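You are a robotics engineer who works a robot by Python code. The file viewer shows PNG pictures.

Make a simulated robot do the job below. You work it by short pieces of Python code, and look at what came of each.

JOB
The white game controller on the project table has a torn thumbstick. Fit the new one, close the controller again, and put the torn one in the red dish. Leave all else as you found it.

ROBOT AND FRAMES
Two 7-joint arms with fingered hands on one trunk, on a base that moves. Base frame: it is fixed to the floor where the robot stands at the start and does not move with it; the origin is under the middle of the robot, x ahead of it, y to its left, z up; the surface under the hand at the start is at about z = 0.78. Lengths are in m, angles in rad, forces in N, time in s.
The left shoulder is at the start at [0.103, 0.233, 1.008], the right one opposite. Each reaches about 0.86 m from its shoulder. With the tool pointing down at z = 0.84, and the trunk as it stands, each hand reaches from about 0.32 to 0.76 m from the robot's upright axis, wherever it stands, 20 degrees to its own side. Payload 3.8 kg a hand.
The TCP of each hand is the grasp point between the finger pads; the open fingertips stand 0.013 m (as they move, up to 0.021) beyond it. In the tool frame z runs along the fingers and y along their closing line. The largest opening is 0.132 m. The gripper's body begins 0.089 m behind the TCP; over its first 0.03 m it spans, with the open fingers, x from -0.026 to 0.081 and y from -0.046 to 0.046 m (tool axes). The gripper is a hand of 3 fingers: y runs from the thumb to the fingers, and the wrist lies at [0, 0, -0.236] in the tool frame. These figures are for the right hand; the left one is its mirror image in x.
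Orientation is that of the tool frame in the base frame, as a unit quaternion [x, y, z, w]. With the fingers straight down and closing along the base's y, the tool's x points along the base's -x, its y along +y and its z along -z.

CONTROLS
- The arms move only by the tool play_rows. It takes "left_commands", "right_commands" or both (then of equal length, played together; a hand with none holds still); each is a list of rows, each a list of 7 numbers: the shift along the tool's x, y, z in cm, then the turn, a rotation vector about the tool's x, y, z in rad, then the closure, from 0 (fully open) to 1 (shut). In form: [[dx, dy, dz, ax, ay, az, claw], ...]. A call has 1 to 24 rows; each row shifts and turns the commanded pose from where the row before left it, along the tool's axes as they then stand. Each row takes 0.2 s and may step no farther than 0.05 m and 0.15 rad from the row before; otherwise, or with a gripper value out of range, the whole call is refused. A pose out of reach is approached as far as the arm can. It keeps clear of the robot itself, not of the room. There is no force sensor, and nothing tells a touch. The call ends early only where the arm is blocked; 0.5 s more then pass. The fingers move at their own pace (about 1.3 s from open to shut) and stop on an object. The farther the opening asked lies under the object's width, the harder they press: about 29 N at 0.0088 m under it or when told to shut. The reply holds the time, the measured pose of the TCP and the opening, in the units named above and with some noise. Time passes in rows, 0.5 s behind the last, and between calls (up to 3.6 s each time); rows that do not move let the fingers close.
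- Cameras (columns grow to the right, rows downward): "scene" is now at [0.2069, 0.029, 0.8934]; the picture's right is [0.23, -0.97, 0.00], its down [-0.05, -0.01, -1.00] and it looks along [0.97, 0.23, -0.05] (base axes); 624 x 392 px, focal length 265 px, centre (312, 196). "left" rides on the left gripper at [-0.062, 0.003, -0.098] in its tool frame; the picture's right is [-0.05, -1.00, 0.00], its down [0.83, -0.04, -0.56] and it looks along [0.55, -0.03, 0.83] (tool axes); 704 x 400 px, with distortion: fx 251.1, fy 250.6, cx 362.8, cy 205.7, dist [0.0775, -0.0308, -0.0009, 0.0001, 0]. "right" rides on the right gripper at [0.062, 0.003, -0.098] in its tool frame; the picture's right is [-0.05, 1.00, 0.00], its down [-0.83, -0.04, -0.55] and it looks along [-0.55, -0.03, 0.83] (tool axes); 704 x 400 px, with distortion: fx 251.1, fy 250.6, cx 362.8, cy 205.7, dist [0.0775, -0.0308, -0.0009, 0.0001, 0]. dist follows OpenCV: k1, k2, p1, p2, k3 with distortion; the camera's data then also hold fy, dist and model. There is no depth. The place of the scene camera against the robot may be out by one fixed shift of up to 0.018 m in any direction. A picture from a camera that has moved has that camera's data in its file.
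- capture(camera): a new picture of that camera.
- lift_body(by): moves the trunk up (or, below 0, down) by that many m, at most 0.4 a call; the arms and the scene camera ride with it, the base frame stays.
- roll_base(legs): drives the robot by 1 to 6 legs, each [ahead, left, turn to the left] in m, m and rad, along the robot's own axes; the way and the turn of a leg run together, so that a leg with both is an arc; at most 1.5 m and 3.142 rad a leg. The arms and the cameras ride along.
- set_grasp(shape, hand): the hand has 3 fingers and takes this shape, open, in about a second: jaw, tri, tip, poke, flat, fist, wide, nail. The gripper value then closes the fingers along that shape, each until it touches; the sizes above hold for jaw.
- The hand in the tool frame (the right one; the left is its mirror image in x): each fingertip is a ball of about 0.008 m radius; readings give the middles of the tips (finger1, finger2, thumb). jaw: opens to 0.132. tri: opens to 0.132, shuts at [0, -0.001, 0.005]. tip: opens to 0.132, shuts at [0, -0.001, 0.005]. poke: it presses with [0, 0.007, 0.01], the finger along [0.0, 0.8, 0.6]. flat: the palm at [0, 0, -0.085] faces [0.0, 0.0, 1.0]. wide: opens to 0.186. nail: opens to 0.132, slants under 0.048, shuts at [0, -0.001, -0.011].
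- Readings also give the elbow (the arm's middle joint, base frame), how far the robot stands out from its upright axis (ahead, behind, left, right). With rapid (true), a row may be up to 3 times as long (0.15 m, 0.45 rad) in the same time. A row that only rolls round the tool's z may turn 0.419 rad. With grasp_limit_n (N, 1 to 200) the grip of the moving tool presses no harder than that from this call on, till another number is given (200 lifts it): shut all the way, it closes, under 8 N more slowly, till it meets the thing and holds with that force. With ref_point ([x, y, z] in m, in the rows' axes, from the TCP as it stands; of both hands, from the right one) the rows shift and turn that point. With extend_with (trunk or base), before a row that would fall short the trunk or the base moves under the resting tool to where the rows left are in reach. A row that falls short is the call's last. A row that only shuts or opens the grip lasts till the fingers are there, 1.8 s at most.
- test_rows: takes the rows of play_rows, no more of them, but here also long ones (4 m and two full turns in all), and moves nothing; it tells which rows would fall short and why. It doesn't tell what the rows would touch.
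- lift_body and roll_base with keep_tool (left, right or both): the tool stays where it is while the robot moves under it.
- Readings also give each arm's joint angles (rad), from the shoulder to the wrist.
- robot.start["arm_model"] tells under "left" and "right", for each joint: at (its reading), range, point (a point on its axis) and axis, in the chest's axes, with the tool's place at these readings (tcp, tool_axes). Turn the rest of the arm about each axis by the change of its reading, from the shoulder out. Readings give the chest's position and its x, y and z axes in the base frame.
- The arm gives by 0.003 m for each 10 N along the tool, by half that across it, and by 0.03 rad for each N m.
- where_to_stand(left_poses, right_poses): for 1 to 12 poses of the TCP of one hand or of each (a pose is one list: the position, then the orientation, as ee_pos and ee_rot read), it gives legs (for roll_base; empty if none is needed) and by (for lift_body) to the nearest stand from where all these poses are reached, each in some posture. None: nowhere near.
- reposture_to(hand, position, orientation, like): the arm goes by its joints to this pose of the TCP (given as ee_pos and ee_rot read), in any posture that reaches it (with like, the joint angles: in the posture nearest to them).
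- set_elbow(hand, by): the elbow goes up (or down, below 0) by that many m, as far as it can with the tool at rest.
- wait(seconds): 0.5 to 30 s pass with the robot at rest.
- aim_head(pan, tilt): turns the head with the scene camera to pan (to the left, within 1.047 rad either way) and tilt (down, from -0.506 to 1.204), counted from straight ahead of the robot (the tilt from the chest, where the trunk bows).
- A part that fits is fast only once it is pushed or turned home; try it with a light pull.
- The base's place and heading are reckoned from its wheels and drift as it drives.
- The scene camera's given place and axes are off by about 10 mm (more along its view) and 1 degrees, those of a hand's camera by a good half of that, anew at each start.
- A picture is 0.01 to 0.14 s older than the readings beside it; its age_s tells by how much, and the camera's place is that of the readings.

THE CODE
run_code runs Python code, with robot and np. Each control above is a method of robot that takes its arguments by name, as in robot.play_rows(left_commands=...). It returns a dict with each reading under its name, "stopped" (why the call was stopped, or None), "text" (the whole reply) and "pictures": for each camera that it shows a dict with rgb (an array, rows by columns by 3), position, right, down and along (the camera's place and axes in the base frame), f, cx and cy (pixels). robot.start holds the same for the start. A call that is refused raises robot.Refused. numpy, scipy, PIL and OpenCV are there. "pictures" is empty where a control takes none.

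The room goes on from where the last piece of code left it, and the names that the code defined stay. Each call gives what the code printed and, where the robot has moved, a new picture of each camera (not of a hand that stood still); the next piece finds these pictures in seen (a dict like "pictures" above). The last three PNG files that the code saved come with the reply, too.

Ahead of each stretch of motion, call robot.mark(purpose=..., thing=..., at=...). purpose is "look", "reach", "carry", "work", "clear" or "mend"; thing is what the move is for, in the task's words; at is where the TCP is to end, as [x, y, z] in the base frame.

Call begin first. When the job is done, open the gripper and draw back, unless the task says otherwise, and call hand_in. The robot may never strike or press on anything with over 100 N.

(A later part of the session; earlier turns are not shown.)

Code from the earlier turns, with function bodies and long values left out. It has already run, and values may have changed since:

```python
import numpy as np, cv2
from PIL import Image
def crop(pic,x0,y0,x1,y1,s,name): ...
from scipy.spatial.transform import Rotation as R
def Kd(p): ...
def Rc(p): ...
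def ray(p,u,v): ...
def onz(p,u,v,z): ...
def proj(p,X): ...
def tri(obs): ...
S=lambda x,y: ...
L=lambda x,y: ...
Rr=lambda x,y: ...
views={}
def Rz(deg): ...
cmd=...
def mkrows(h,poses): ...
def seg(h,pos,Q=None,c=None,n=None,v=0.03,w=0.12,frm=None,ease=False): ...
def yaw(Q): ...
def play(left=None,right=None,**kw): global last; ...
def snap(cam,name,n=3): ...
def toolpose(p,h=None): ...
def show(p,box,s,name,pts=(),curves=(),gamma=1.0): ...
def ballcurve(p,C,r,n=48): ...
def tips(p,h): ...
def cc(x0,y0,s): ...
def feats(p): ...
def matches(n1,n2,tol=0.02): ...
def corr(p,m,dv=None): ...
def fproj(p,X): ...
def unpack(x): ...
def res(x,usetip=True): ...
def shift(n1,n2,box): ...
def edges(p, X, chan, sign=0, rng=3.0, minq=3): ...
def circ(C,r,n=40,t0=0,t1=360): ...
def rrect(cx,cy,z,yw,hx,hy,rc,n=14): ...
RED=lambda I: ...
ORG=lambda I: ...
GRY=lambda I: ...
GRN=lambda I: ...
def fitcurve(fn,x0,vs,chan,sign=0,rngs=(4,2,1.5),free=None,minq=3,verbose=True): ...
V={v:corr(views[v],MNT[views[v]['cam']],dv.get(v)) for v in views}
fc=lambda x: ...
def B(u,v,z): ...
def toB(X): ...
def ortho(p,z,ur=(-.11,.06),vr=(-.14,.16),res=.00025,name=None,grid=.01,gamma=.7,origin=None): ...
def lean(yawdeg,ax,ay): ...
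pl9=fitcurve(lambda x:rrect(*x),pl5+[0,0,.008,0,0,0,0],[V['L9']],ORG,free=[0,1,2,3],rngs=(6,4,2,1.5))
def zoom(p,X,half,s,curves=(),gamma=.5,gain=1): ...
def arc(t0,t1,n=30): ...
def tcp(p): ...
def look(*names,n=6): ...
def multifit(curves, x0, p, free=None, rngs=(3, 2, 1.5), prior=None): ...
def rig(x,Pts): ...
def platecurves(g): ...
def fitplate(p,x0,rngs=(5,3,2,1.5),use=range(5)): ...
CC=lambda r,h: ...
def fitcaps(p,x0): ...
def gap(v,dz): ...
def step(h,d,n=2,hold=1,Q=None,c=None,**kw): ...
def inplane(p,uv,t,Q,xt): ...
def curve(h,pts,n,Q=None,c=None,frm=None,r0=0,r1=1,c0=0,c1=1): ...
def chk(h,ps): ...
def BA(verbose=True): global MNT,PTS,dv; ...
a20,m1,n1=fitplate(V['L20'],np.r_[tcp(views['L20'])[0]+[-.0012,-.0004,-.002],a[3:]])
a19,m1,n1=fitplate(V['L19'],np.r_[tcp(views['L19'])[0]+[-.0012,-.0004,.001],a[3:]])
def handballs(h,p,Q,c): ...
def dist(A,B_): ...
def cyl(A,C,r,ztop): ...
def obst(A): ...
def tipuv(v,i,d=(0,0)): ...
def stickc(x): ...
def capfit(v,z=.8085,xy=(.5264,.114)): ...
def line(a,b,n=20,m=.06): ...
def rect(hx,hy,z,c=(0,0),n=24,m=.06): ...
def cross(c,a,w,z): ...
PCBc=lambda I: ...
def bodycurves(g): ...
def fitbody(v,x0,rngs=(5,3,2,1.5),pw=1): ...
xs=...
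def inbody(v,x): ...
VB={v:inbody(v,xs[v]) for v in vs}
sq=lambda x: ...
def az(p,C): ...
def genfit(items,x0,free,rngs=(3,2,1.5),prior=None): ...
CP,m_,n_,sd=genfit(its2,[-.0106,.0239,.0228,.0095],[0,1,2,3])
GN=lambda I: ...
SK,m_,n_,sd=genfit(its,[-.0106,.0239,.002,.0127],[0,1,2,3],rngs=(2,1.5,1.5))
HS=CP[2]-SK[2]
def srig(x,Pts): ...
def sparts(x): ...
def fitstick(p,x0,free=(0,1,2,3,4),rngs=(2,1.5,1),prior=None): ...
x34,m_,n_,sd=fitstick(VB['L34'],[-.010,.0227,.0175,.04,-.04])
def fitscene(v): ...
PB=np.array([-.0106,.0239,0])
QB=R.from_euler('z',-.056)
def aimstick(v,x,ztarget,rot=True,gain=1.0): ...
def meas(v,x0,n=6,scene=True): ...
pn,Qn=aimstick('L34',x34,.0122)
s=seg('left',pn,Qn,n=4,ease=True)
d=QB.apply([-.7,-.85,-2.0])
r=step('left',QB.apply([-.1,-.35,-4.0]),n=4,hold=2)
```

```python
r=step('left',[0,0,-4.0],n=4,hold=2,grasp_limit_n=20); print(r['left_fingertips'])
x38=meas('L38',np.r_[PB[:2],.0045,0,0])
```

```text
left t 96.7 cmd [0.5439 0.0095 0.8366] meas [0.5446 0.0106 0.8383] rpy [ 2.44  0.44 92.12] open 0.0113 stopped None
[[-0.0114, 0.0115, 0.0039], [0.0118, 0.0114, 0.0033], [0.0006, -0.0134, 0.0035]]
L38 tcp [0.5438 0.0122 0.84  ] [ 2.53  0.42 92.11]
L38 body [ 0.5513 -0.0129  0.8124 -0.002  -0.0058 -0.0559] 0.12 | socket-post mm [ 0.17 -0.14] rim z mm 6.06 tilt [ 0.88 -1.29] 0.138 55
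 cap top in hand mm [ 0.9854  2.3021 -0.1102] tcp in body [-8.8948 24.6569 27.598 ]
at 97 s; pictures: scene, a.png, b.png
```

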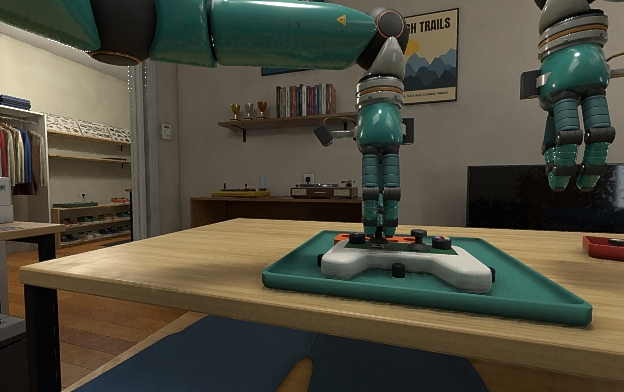

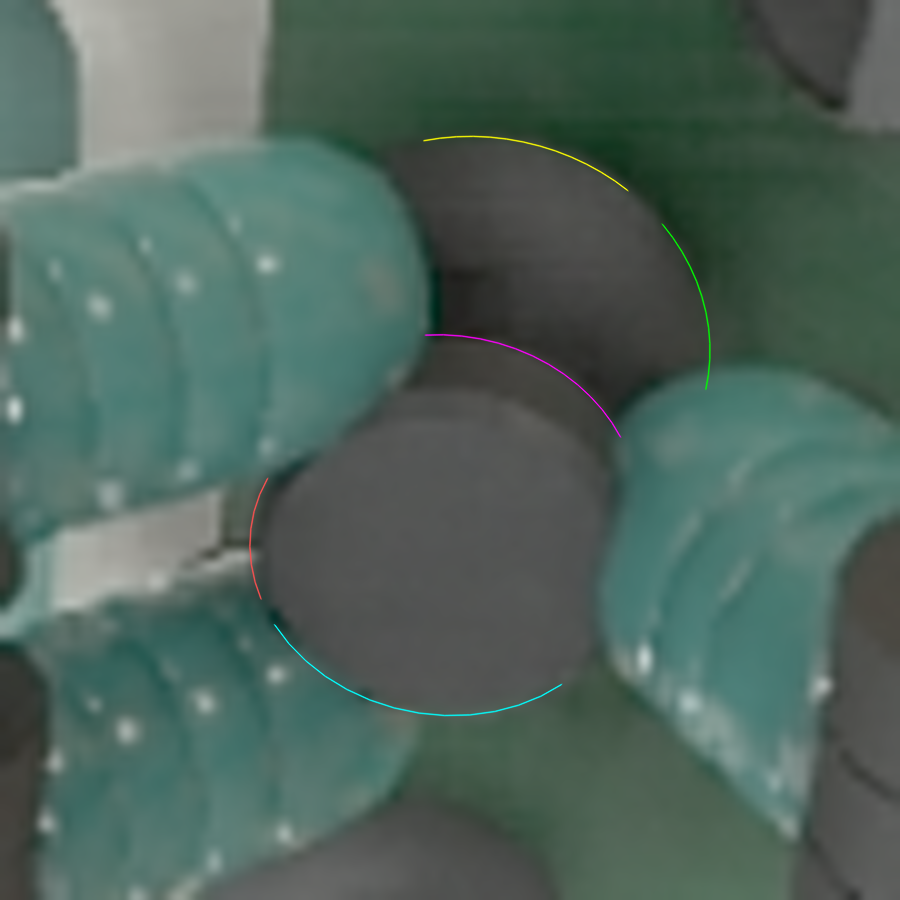

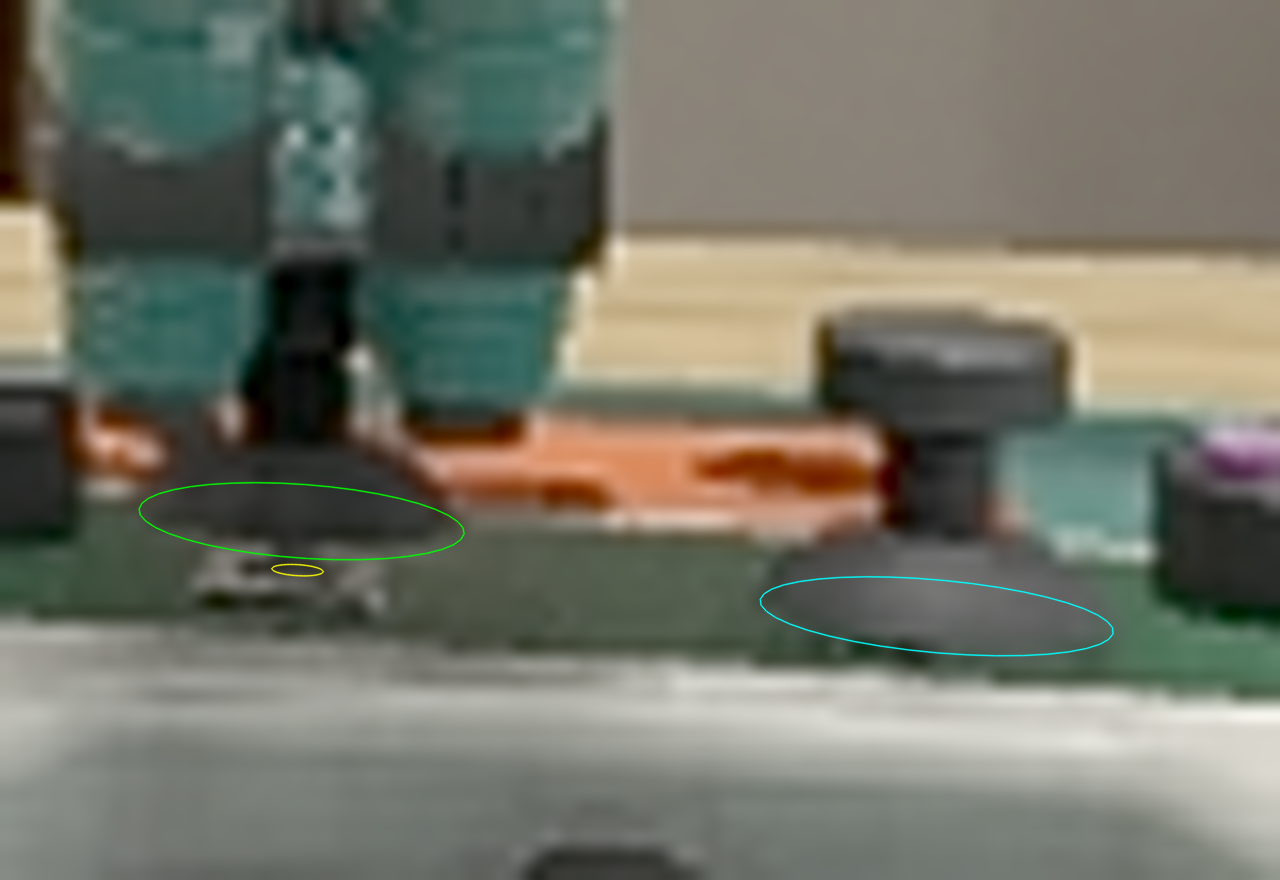

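```python
r=step('left',[0,0,-3.5],n=3,hold=2); print(r['left_fingertips'])
x39=meas('L39',np.r_[PB[:2],.0035,0,0])
```

```text
left t 97.7 cmd [0.5439 0.0095 0.8331] meas [0.5441 0.0105 0.8363] rpy [ 2.6   0.28 92.11] open 0.0114 stopped None
[[-0.0114, 0.0115, 0.0039], [0.0118, 0.0114, 0.0033], [0.0006, -0.0134, 0.0035]]
L39 tcp [0.544  0.0111 0.8368] [ 2.57  0.45 92.01]
L39 body [ 0.5511 -0.0141  0.8127 -0.0041 -0.005  -0.0572] 0.17 | socket-post mm [-0.53  0.33] rim z mm 3.33 tilt [1.15 1.73] 0.143 52
 cap top in hand mm [ 0.6905  2.2012 -0.8578] tcp in body [-8.4871 24.7742 24.0693]
at 98 s; pictures: scene, left, a.png, b.png
```

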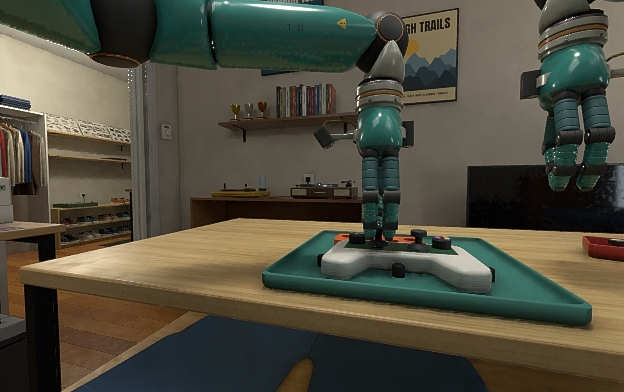

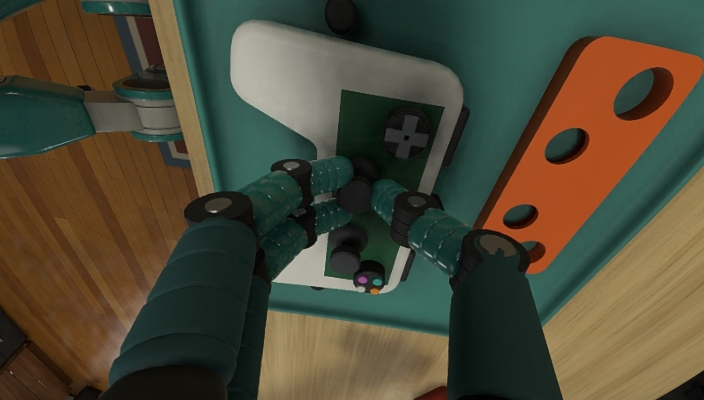

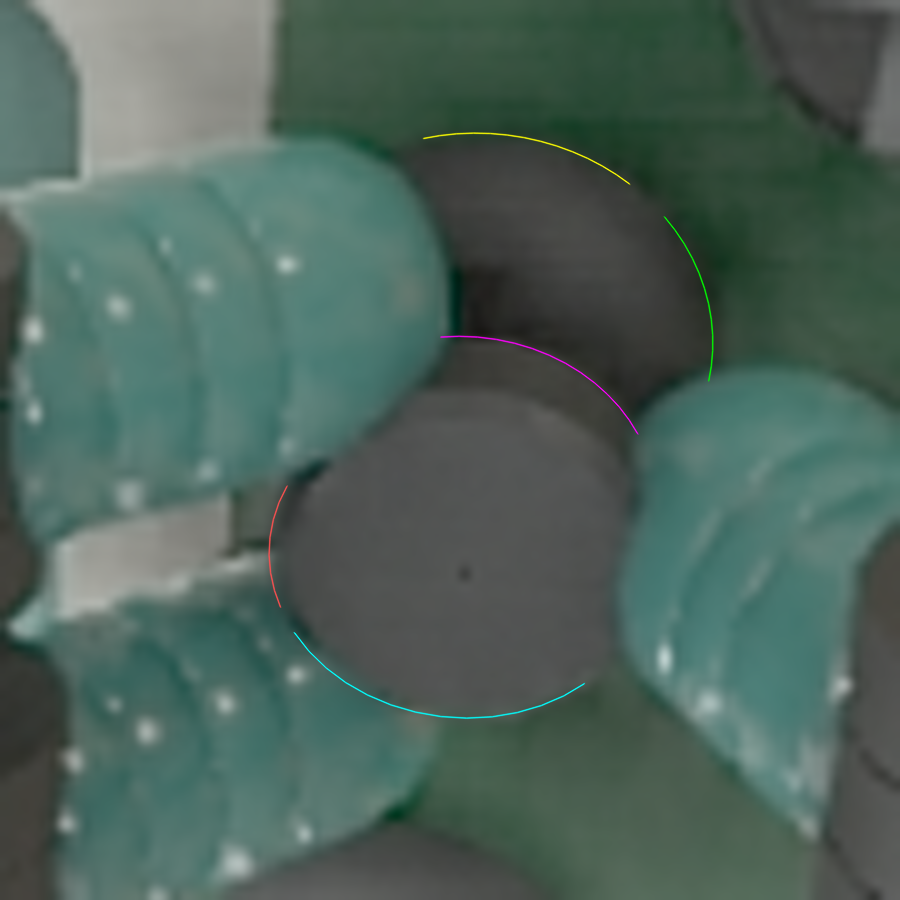

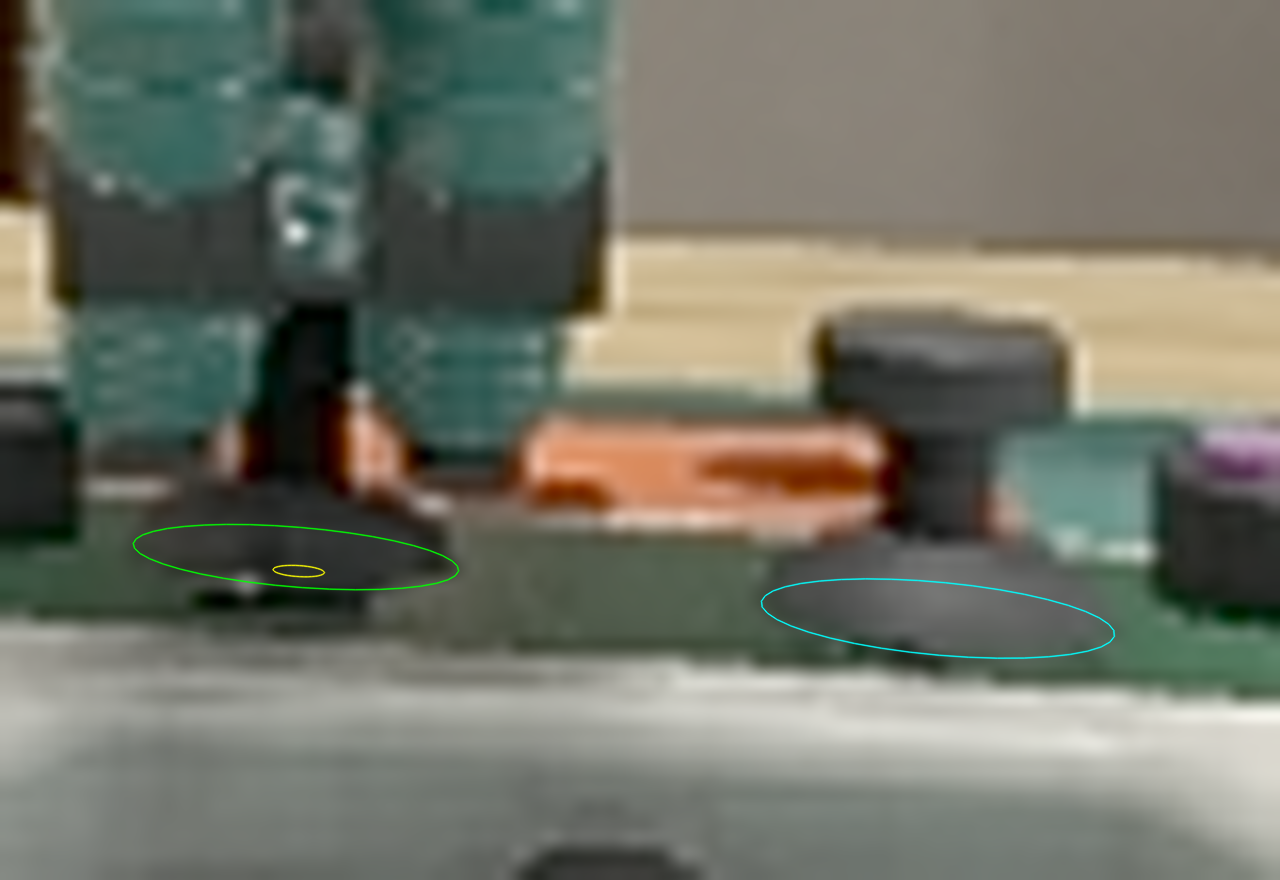

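```python
r=step('left',[-.1,0,-4.5],n=3,hold=2); print(r['left_fingertips'])
x40=meas('L40',np.r_[PB[:2],.0017,0,0])
Image.fromarray(np.vstack([show(views[v],(355,225,440,262),14,None,gamma=.6) for v in('S18','S40')])).save('c.png')
```

```text
left t 98.8 cmd [0.5438 0.0095 0.8286] meas [0.543  0.0107 0.8333] rpy [ 2.44  0.44 92.12] open 0.0117 stopped None
[[-0.0114, 0.0115, 0.0039], [0.0118, 0.0114, 0.0033], [0.0006, -0.0134, 0.0035]]
L40 tcp [0.5434 0.0112 0.8348] [ 2.42  0.47 91.97]
L40 body [ 0.5508 -0.0141  0.8127 -0.0039 -0.0049 -0.0578] 0.15 | socket-post mm [-0.67  0.35] rim z mm 2.01 tilt [0.63 1.12] 0.114 49
 cap top in hand mm [ 0.5247  2.2924 -1.5382] tcp in body [-8.7485 24.8307 22.0893]
at 99 s; pictures: scene, a.png, b.png, c.png
```

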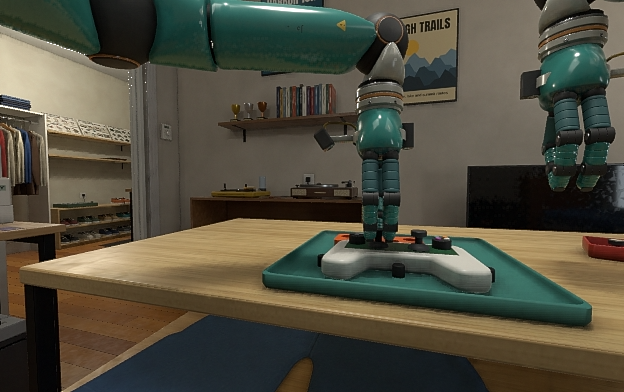

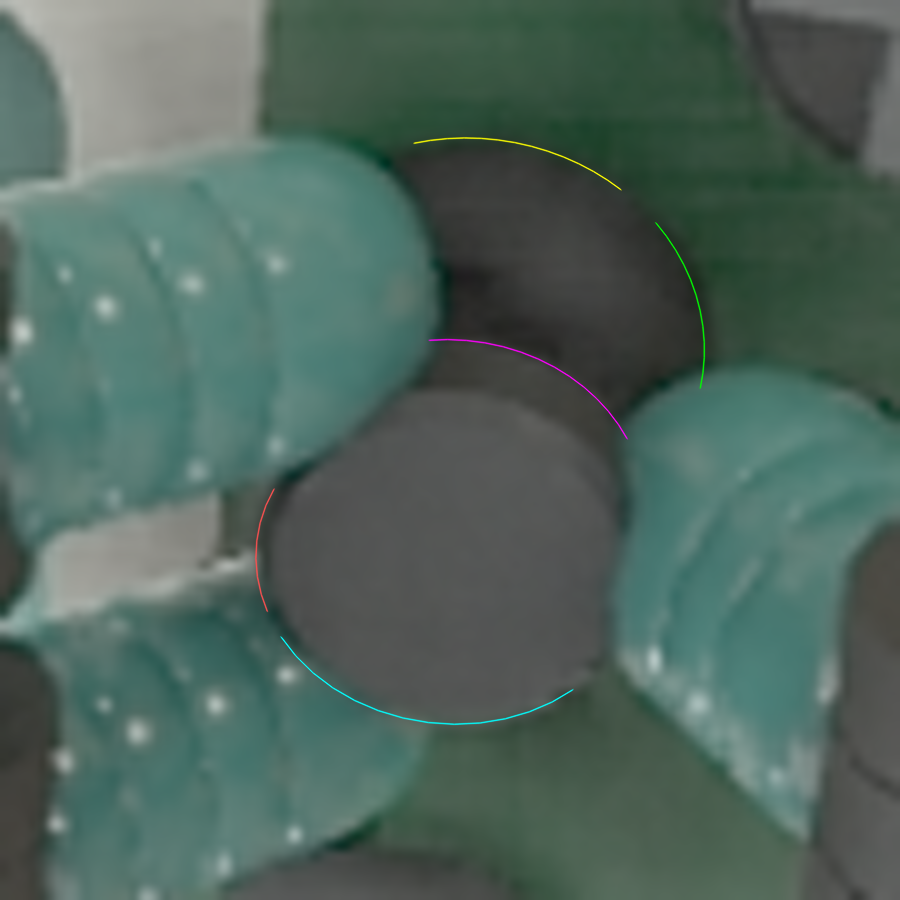

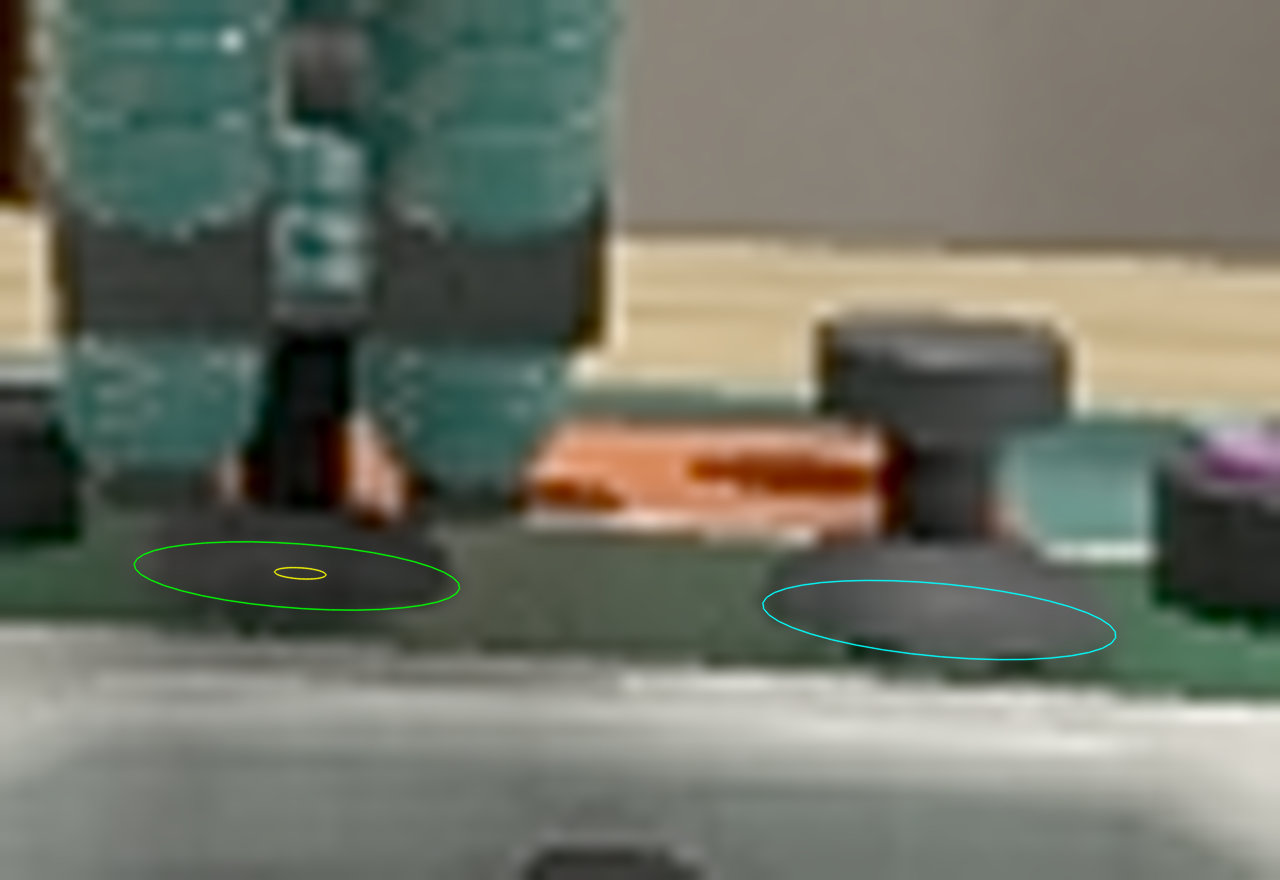

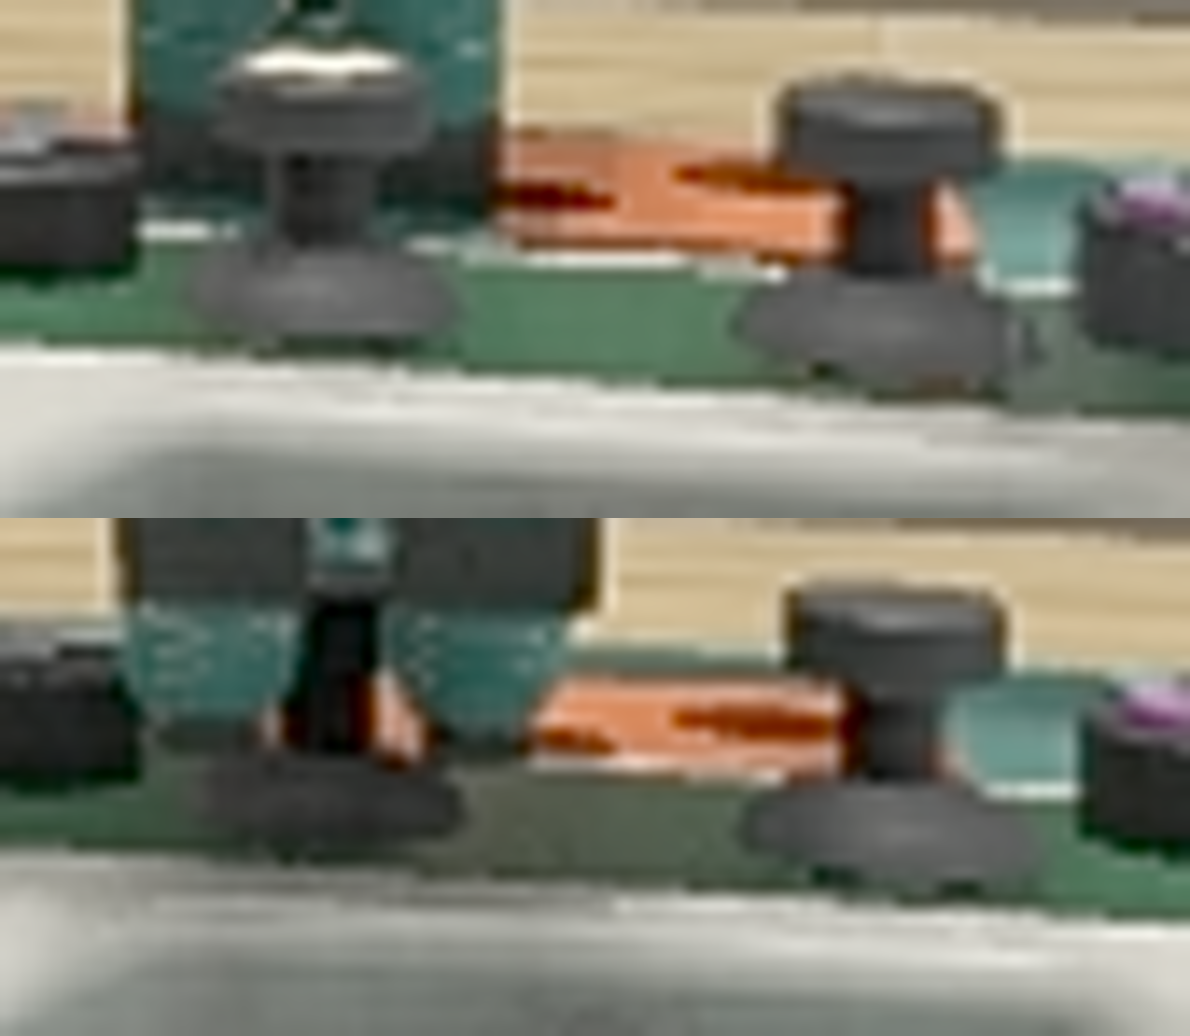

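```python
ZHOME=cmd['left']['p'][2]
r=step('left',[0,0,8.5],n=4,hold=2); print(r['left_fingertips'])
x41=meas('L41',np.r_[PB[:2],.0017,0,0])
for box in ((322,255,360,282),(445,265,492,296),(262,262,300,292),(428,236,456,256)): print(box,shift('S40','S41',box),shift('S36','S41',box))
```

```text
left t 100.3 cmd [0.5438 0.0095 0.8371] meas [0.543  0.0103 0.8362] rpy [ 2.68  0.36 92.12] open 0.0116 stopped None
[[-0.0114, 0.0115, 0.0039], [0.0118, 0.0114, 0.0033], [0.0006, -0.0134, 0.0035]]
L41 tcp [0.543  0.0114 0.8371] [ 2.61  0.29 92.12]
L41 body [ 0.5502 -0.0138  0.8136  0.0065 -0.0057 -0.0567] 0.18 | socket-post mm [-0.69 -0.21] rim z mm 0.45 tilt [1.11 1.06] 0.125 46
 cap top in hand mm [1.3745 2.4263 1.1564] tcp in body [-8.6452 24.7222 23.4475]
(322, 255, 360, 282) (array([-0.48, -0.57]), 0.98) (array([-0.15, -0.41]), 0.987)
(445, 265, 492, 296) (array([ 0.48, -0.19]), 0.992) (array([0.45, 0.07]), 0.994)
(262, 262, 300, 292) (array([-0.21, -0.13]), 0.986) (array([0.05, 0.  ]), 0.996)
(428, 236, 456, 256) (array([ 0.18, -0.4 ]), 0.957) (array([ 0.41, -0.1 ]), 0.987)
at 100 s; pictures: scene, a.png, b.png
```

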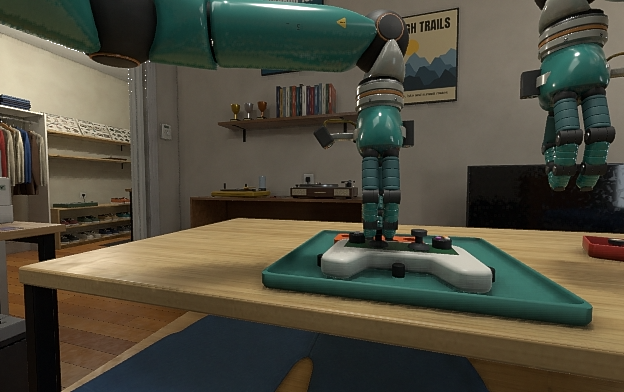

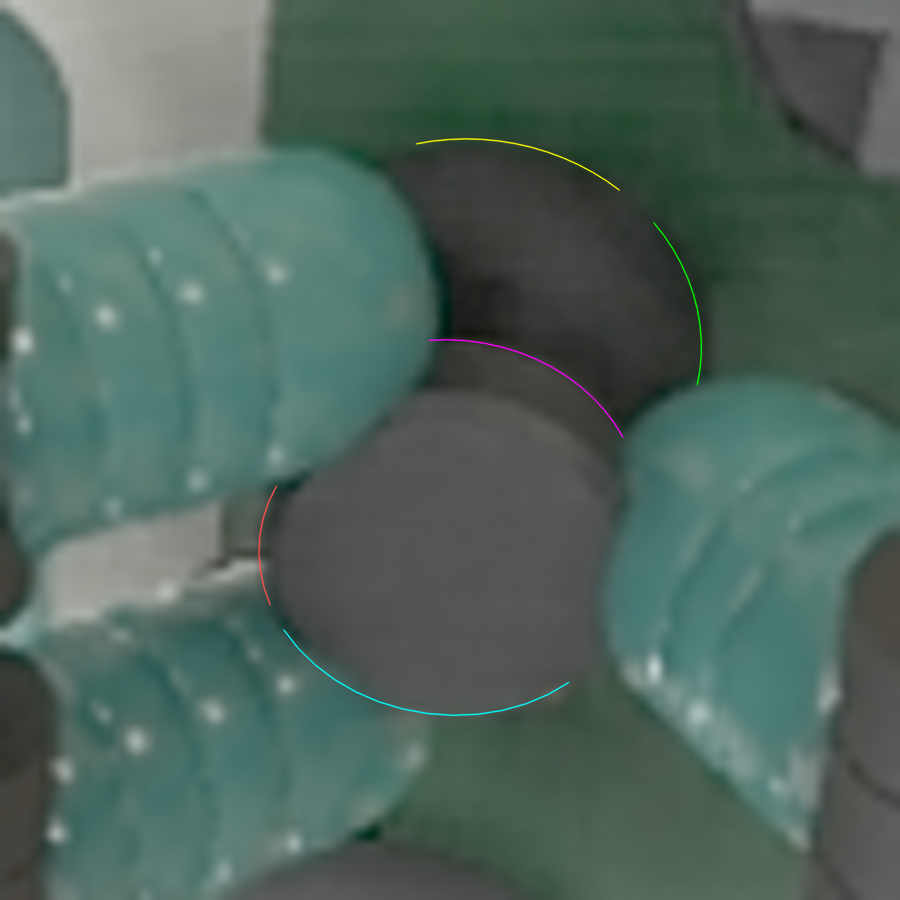

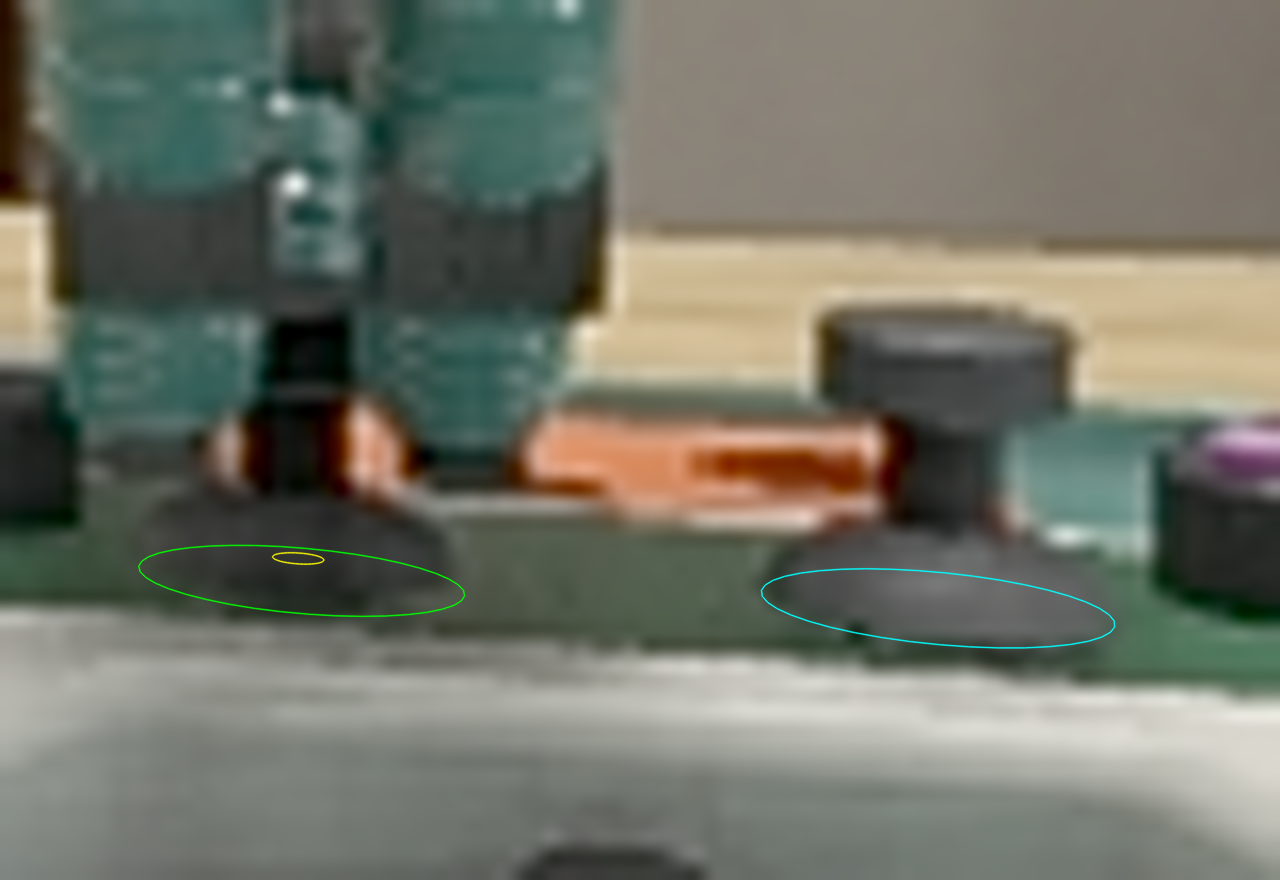

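```python
robot.mark(purpose='clear',thing="the new thumbstick",at=[.545,.01,.865])
s=seg('left',cmd['left']['p']+[0,0,-.003],n=2); s+=seg('left',s[-1][0],None,.76,n=1,frm=s[-1])
r=play(left=s)
look('L42',n=6)
robot.mark(purpose='reach',thing="the controller's faceplate",at=[.6585,.0085,.801])
p0=cmd['left']['p']; QPk=Rz(86.7)
s=seg('left',p0+[0,0,.02],n=2)
s+=curve('left',[p0+[.012,0,.036],[.62,.009,.868],[.657,.008,.845],[.6592,.0078,.818]],11,QPk,.47,frm=s[-1],c1=.7); chk('left',s)
r=play(left=s+[s[-1]])
look('L43','S43','R43',n=8)
for v in ('L42','L43'):
    xs[v],_,_=fitbody(v,xs['L34'],(6,4,3,2)); xs[v],m1,_=fitbody(v,xs[v],(2,1.5)); VB[v]=inbody(v,xs[v]); print(v,xs[v],m1)
ims=[]
for v in ('L42','L43'):
    C=np.array([-.0106,.024,0]); a_=az(VB[v],C)
    x,m_,n_,sd=genfit([(VB[v],lambda x:circ([x[0],x[1],x[2]+SK[2]],SK[3],30,a_-90,a_+90),GN,0,1.5),(VB[v],lambda x:circ([x[0],x[1],x[2]+CP[2]],CP[3],30,a_+100,a_+260),GRN,0,2)],[-.0106,.024,0],[0,1,2] if v=='L43' else [0,2]); print(v,x,m_,n_,sd)
    ims.append(zoom(VB[v],[-.0106,.024,.012],50,7,[circ([-.0106,.024,SK[2]],SK[3]),circ([-.0106,.024,CP[2]],CP[3])],gamma=.6) if fproj(VB[v],[-.0106,.024,.012])[0,0]>50 else ims[0]*0)
Image.fromarray(np.hstack(ims)).save('a.png')
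Image.fromarray(np.vstack([show(views[v],(355,225,440,262),14,None,gamma=.6) for v in('S20' if 'S20' in views else 'S18','S43')])).save('b.png')
t,Q=tcp(views['L43'])
a43,m1,n1=fitplate(V['L43'],a20,rngs=(6,4,3,2,1.5)); print('plate',a43,'rel',(a43[:3]-t)*1e3,np.degrees(a43[3:]),m1)
```

```text
left t 101.8 cmd [0.5438 0.0095 0.8341] meas [0.5446 0.0103 0.8342] rpy [ 2.68  0.36 92.12] open 0.0315 stopped None
L42 tcp [0.5433 0.0106 0.8333] [ 2.63  0.34 92.06]
left 13 max step cm 2.18 rad 0.01
left t 105.0 cmd [0.6592 0.0078 0.818 ] meas [0.6581 0.0074 0.8173] rpy [ 0.    0.   86.51] open 0.0693 stopped None
L43 tcp [0.6577 0.0084 0.8181] [ 0.02  0.05 86.54]
R43 tcp [ 0.5799 -0.2114  0.8986] [ 0.14  0.09 74.88]
L42 [ 0.5505 -0.0146  0.8115 -0.0026 -0.0024 -0.0608] 0.11867423031406038
L43 [ 0.5488 -0.0139  0.8124 -0.003  -0.0015 -0.0702] 0.09843798650423252
L42 [-0.0111  0.024  -0.0001] 0.312 51 [0.     0.0001]
L43 [-0.0109  0.0239 -0.0003] 0.202 57 [0.0001 0.0001 0.0001]
plate [ 0.6586  0.0077  0.7991 -0.0009 -0.0045 -0.0651] rel [  0.9038  -0.6979 -18.9687] [-0.051  -0.2593 -3.7291] 0.09998557374178506
at 105 s; pictures: scene, left, a.png, b.png
```

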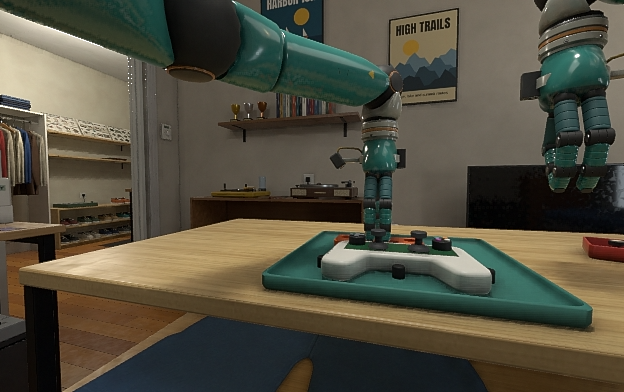

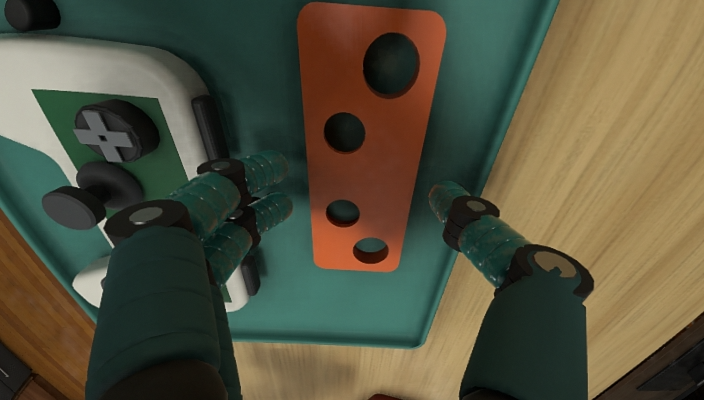

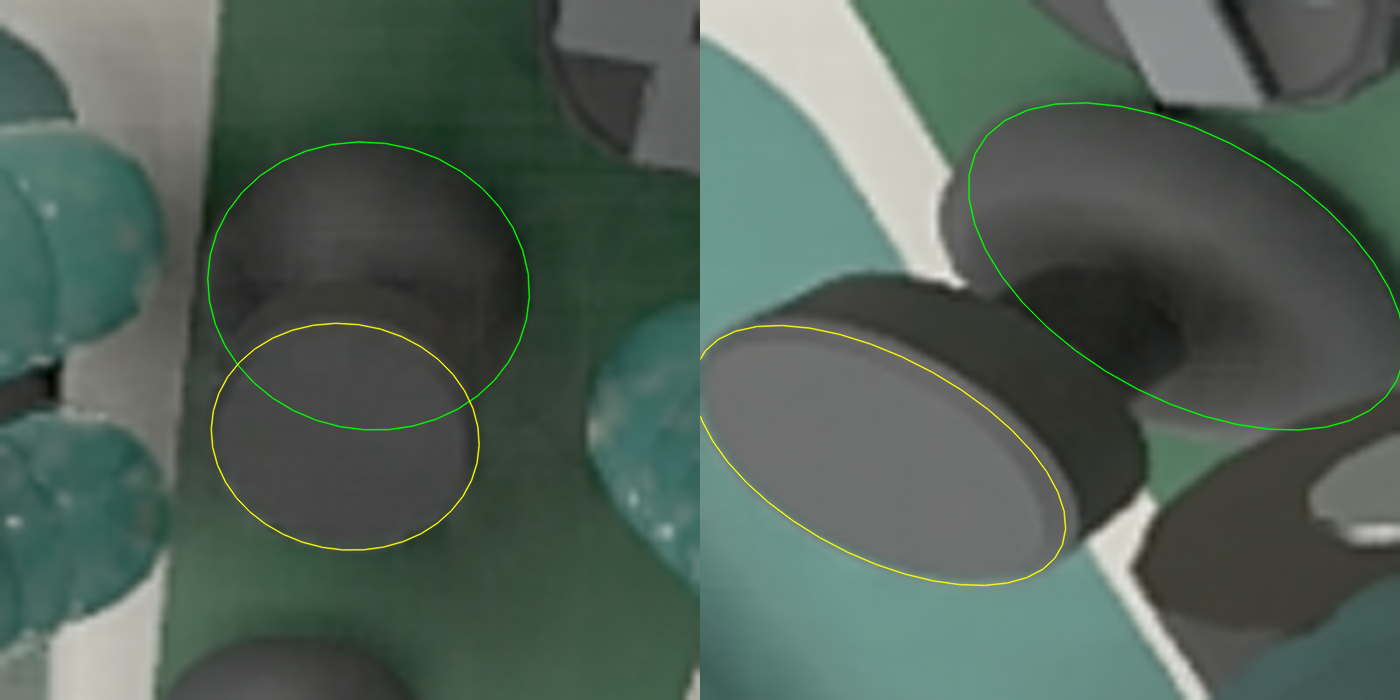

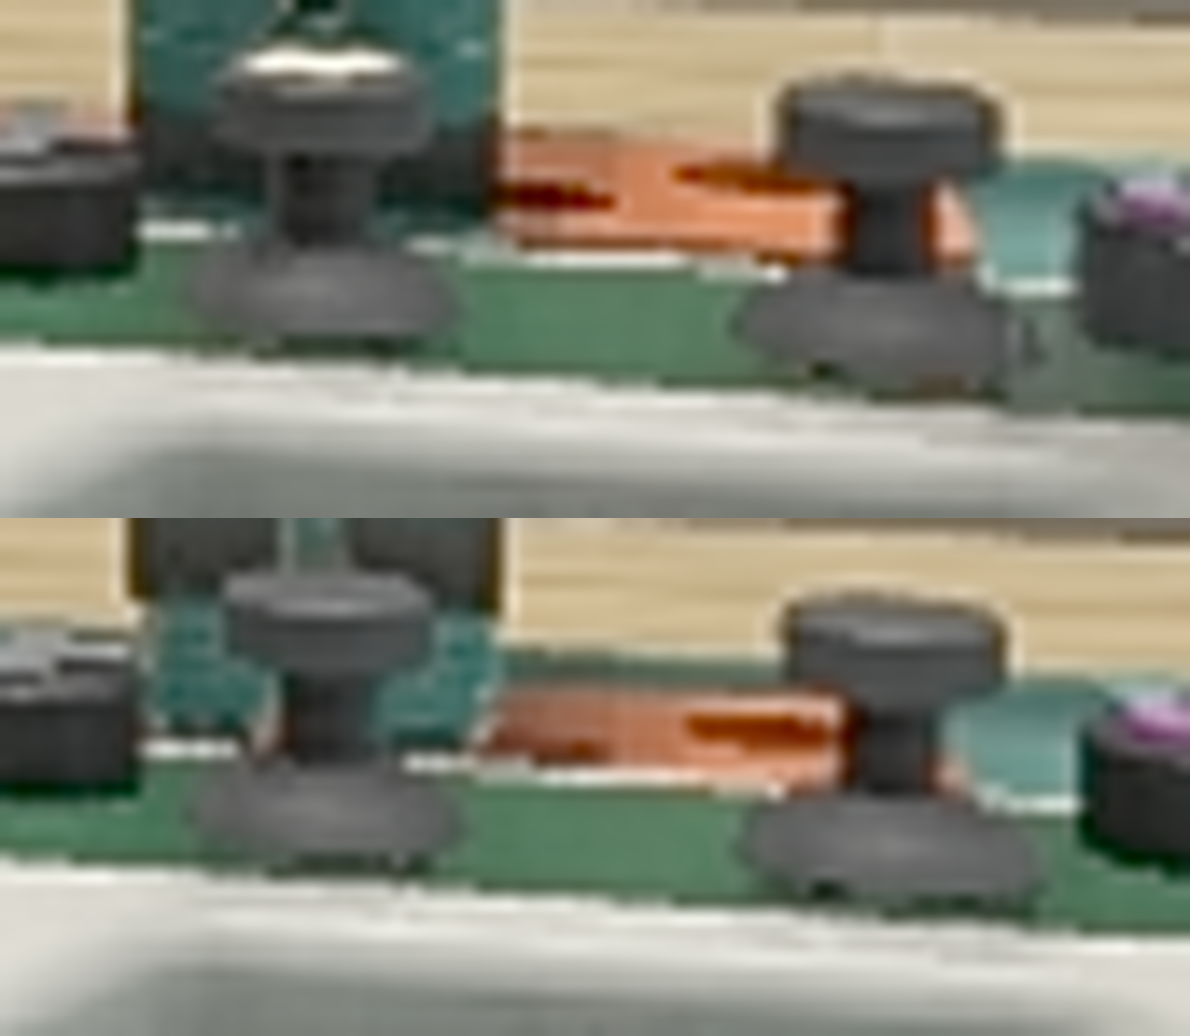

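```python
s=seg('left',[.660,.0074,.7993],Rz(86.5),.5,n=4,ease=True); s+=[s[-1]]; s+=seg('left',s[-1][0],None,1.0,n=1,frm=s[-1])
r=play(left=s+[s[-1]],grasp_limit_n=16); print(r['left_fingertips'])
look('L44',n=5); t,Q=tcp(views['L44'])
a44,m1,n1=fitplate(V['L44'],a43,rngs=(6,4,3,2,1.5)); print('plate',a44,'rel',(a44[:3]-t)*1e3,np.degrees(a44[3:]),m1)
for v,x0 in (('L9',pl9[:3]),('L19',a19[:3]),('L20',a20[:3])):
    aa,m1,n1=fitplate(V[v],np.r_[x0,0,0,-.06]); print(v,(aa[:3]-tcp(views[v])[0])*1e3)
show(V['L44'],(240,100,480,300),5,'a.png',gamma=.6)
```

```text
left t 107.0 cmd [0.66   0.0074 0.7993] meas [0.6592 0.0081 0.8025] rpy [ 0.16  0.   86.6 ] open 0.0556 stopped None
[[-0.0127, 0.0371, 0.0058], [0.0126, 0.0379, 0.0049], [-0.0002, -0.0361, 0.0054]]
L44 tcp [0.6592 0.0083 0.8023] [ 0.13  0.15 86.52]
plate [ 0.6587  0.0082  0.798  -0.0019 -0.0033 -0.0568] rel [-0.4583 -0.1243 -4.2177] [-0.1108 -0.1864 -3.2546] 0.10067631521784587
L9 [ 0.1188 -0.6079 -3.3086]
L19 [-0.101  -0.2622 -1.4267]
L20 [ 0.8014 -0.7872 -3.9036]
at 107 s; pictures: scene, left, a.png
```

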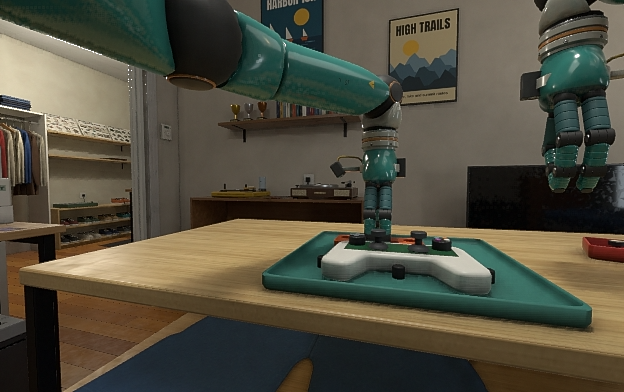

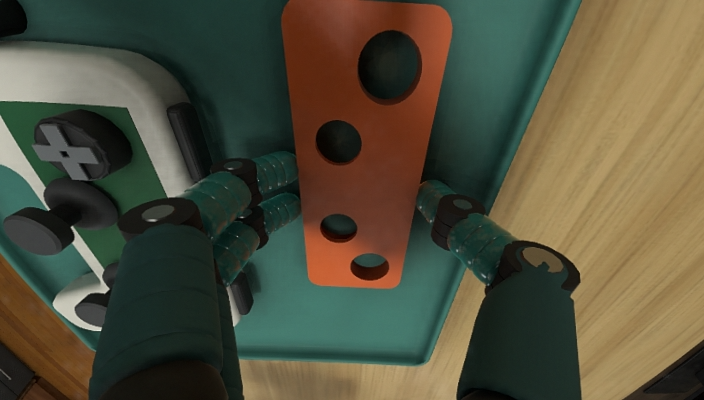

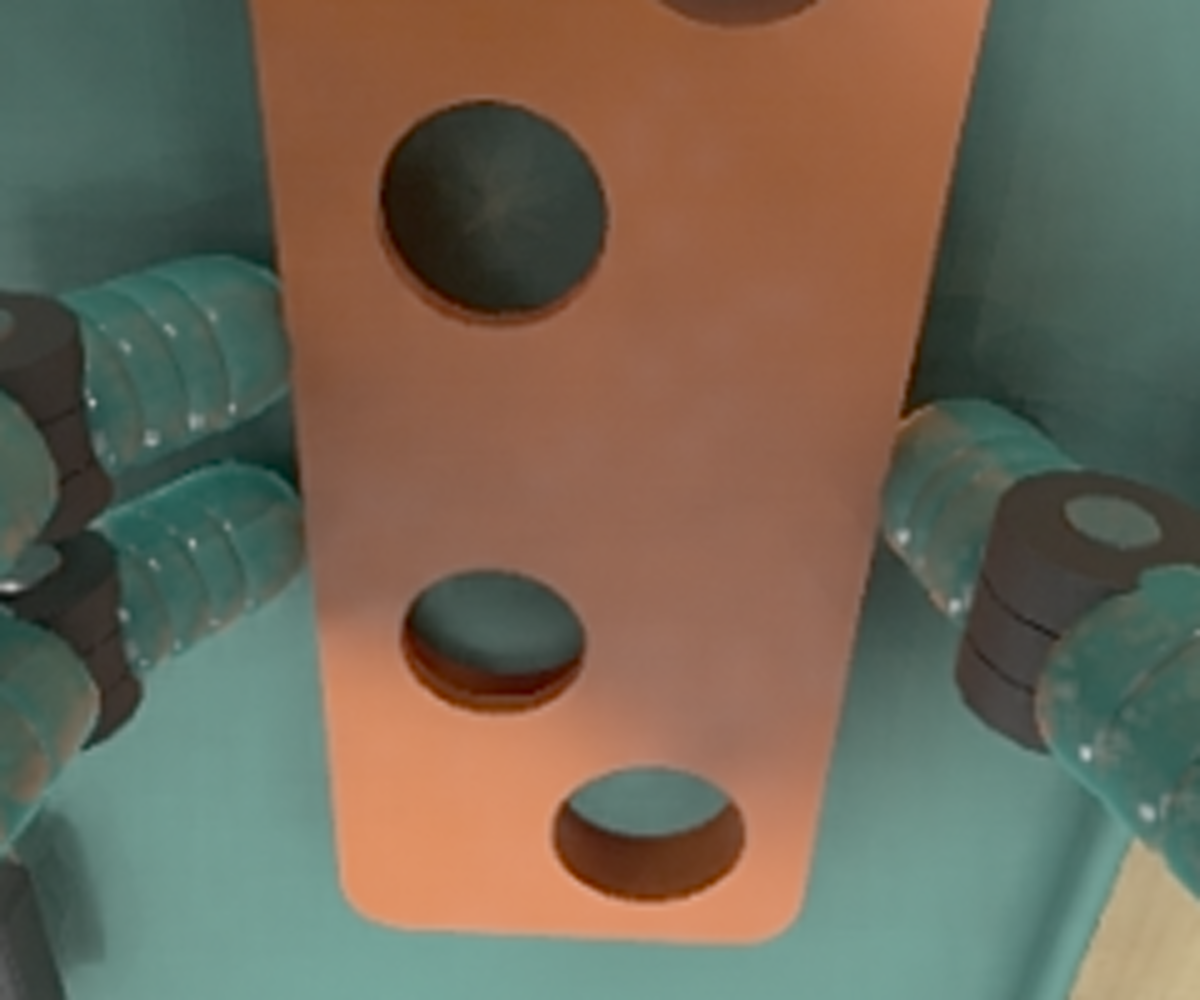

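```python
robot.mark(purpose='carry',thing="the controller's faceplate, back onto the controller",at=[.55,-.0145,.83])
s=seg('left',[.660,.0074,.812],n=4)
r=play(left=s+[s[-1]]*2); print(r['left_fingertips'])
look('L45',n=5); t,Q=tcp(views['L45'])
a45,m1,n1=fitplate(V['L45'],np.r_[t+[0,0,-.004],0,0,-.057],rngs=(6,4,3,2,1.5)); print('plate',a45,'rel',(a45[:3]-t)*1e3,np.degrees(a45[3:]),m1)
show(V['L45'],(240,100,480,300),5,'a.png',gamma=.6)
```

```text
left t 108.3 cmd [0.66   0.0074 0.812 ] meas [0.6584 0.007  0.8116] rpy [ 0.16  0.   86.6 ] open 0.0526 stopped None
[[-0.0115, 0.0357, 0.0051], [0.012, 0.0354, 0.0046], [0.0011, -0.0342, 0.0043]]
L45 tcp [0.6588 0.0094 0.8118] [ 0.    0.   86.51]
plate [ 0.6577  0.0094  0.808  -0.0103 -0.0165 -0.0599] rel [-1.0914 -0.0645 -3.7859] [-0.5874 -0.9481 -3.4317] 0.0980480134665157
at 108 s; pictures: scene, left, a.png
```

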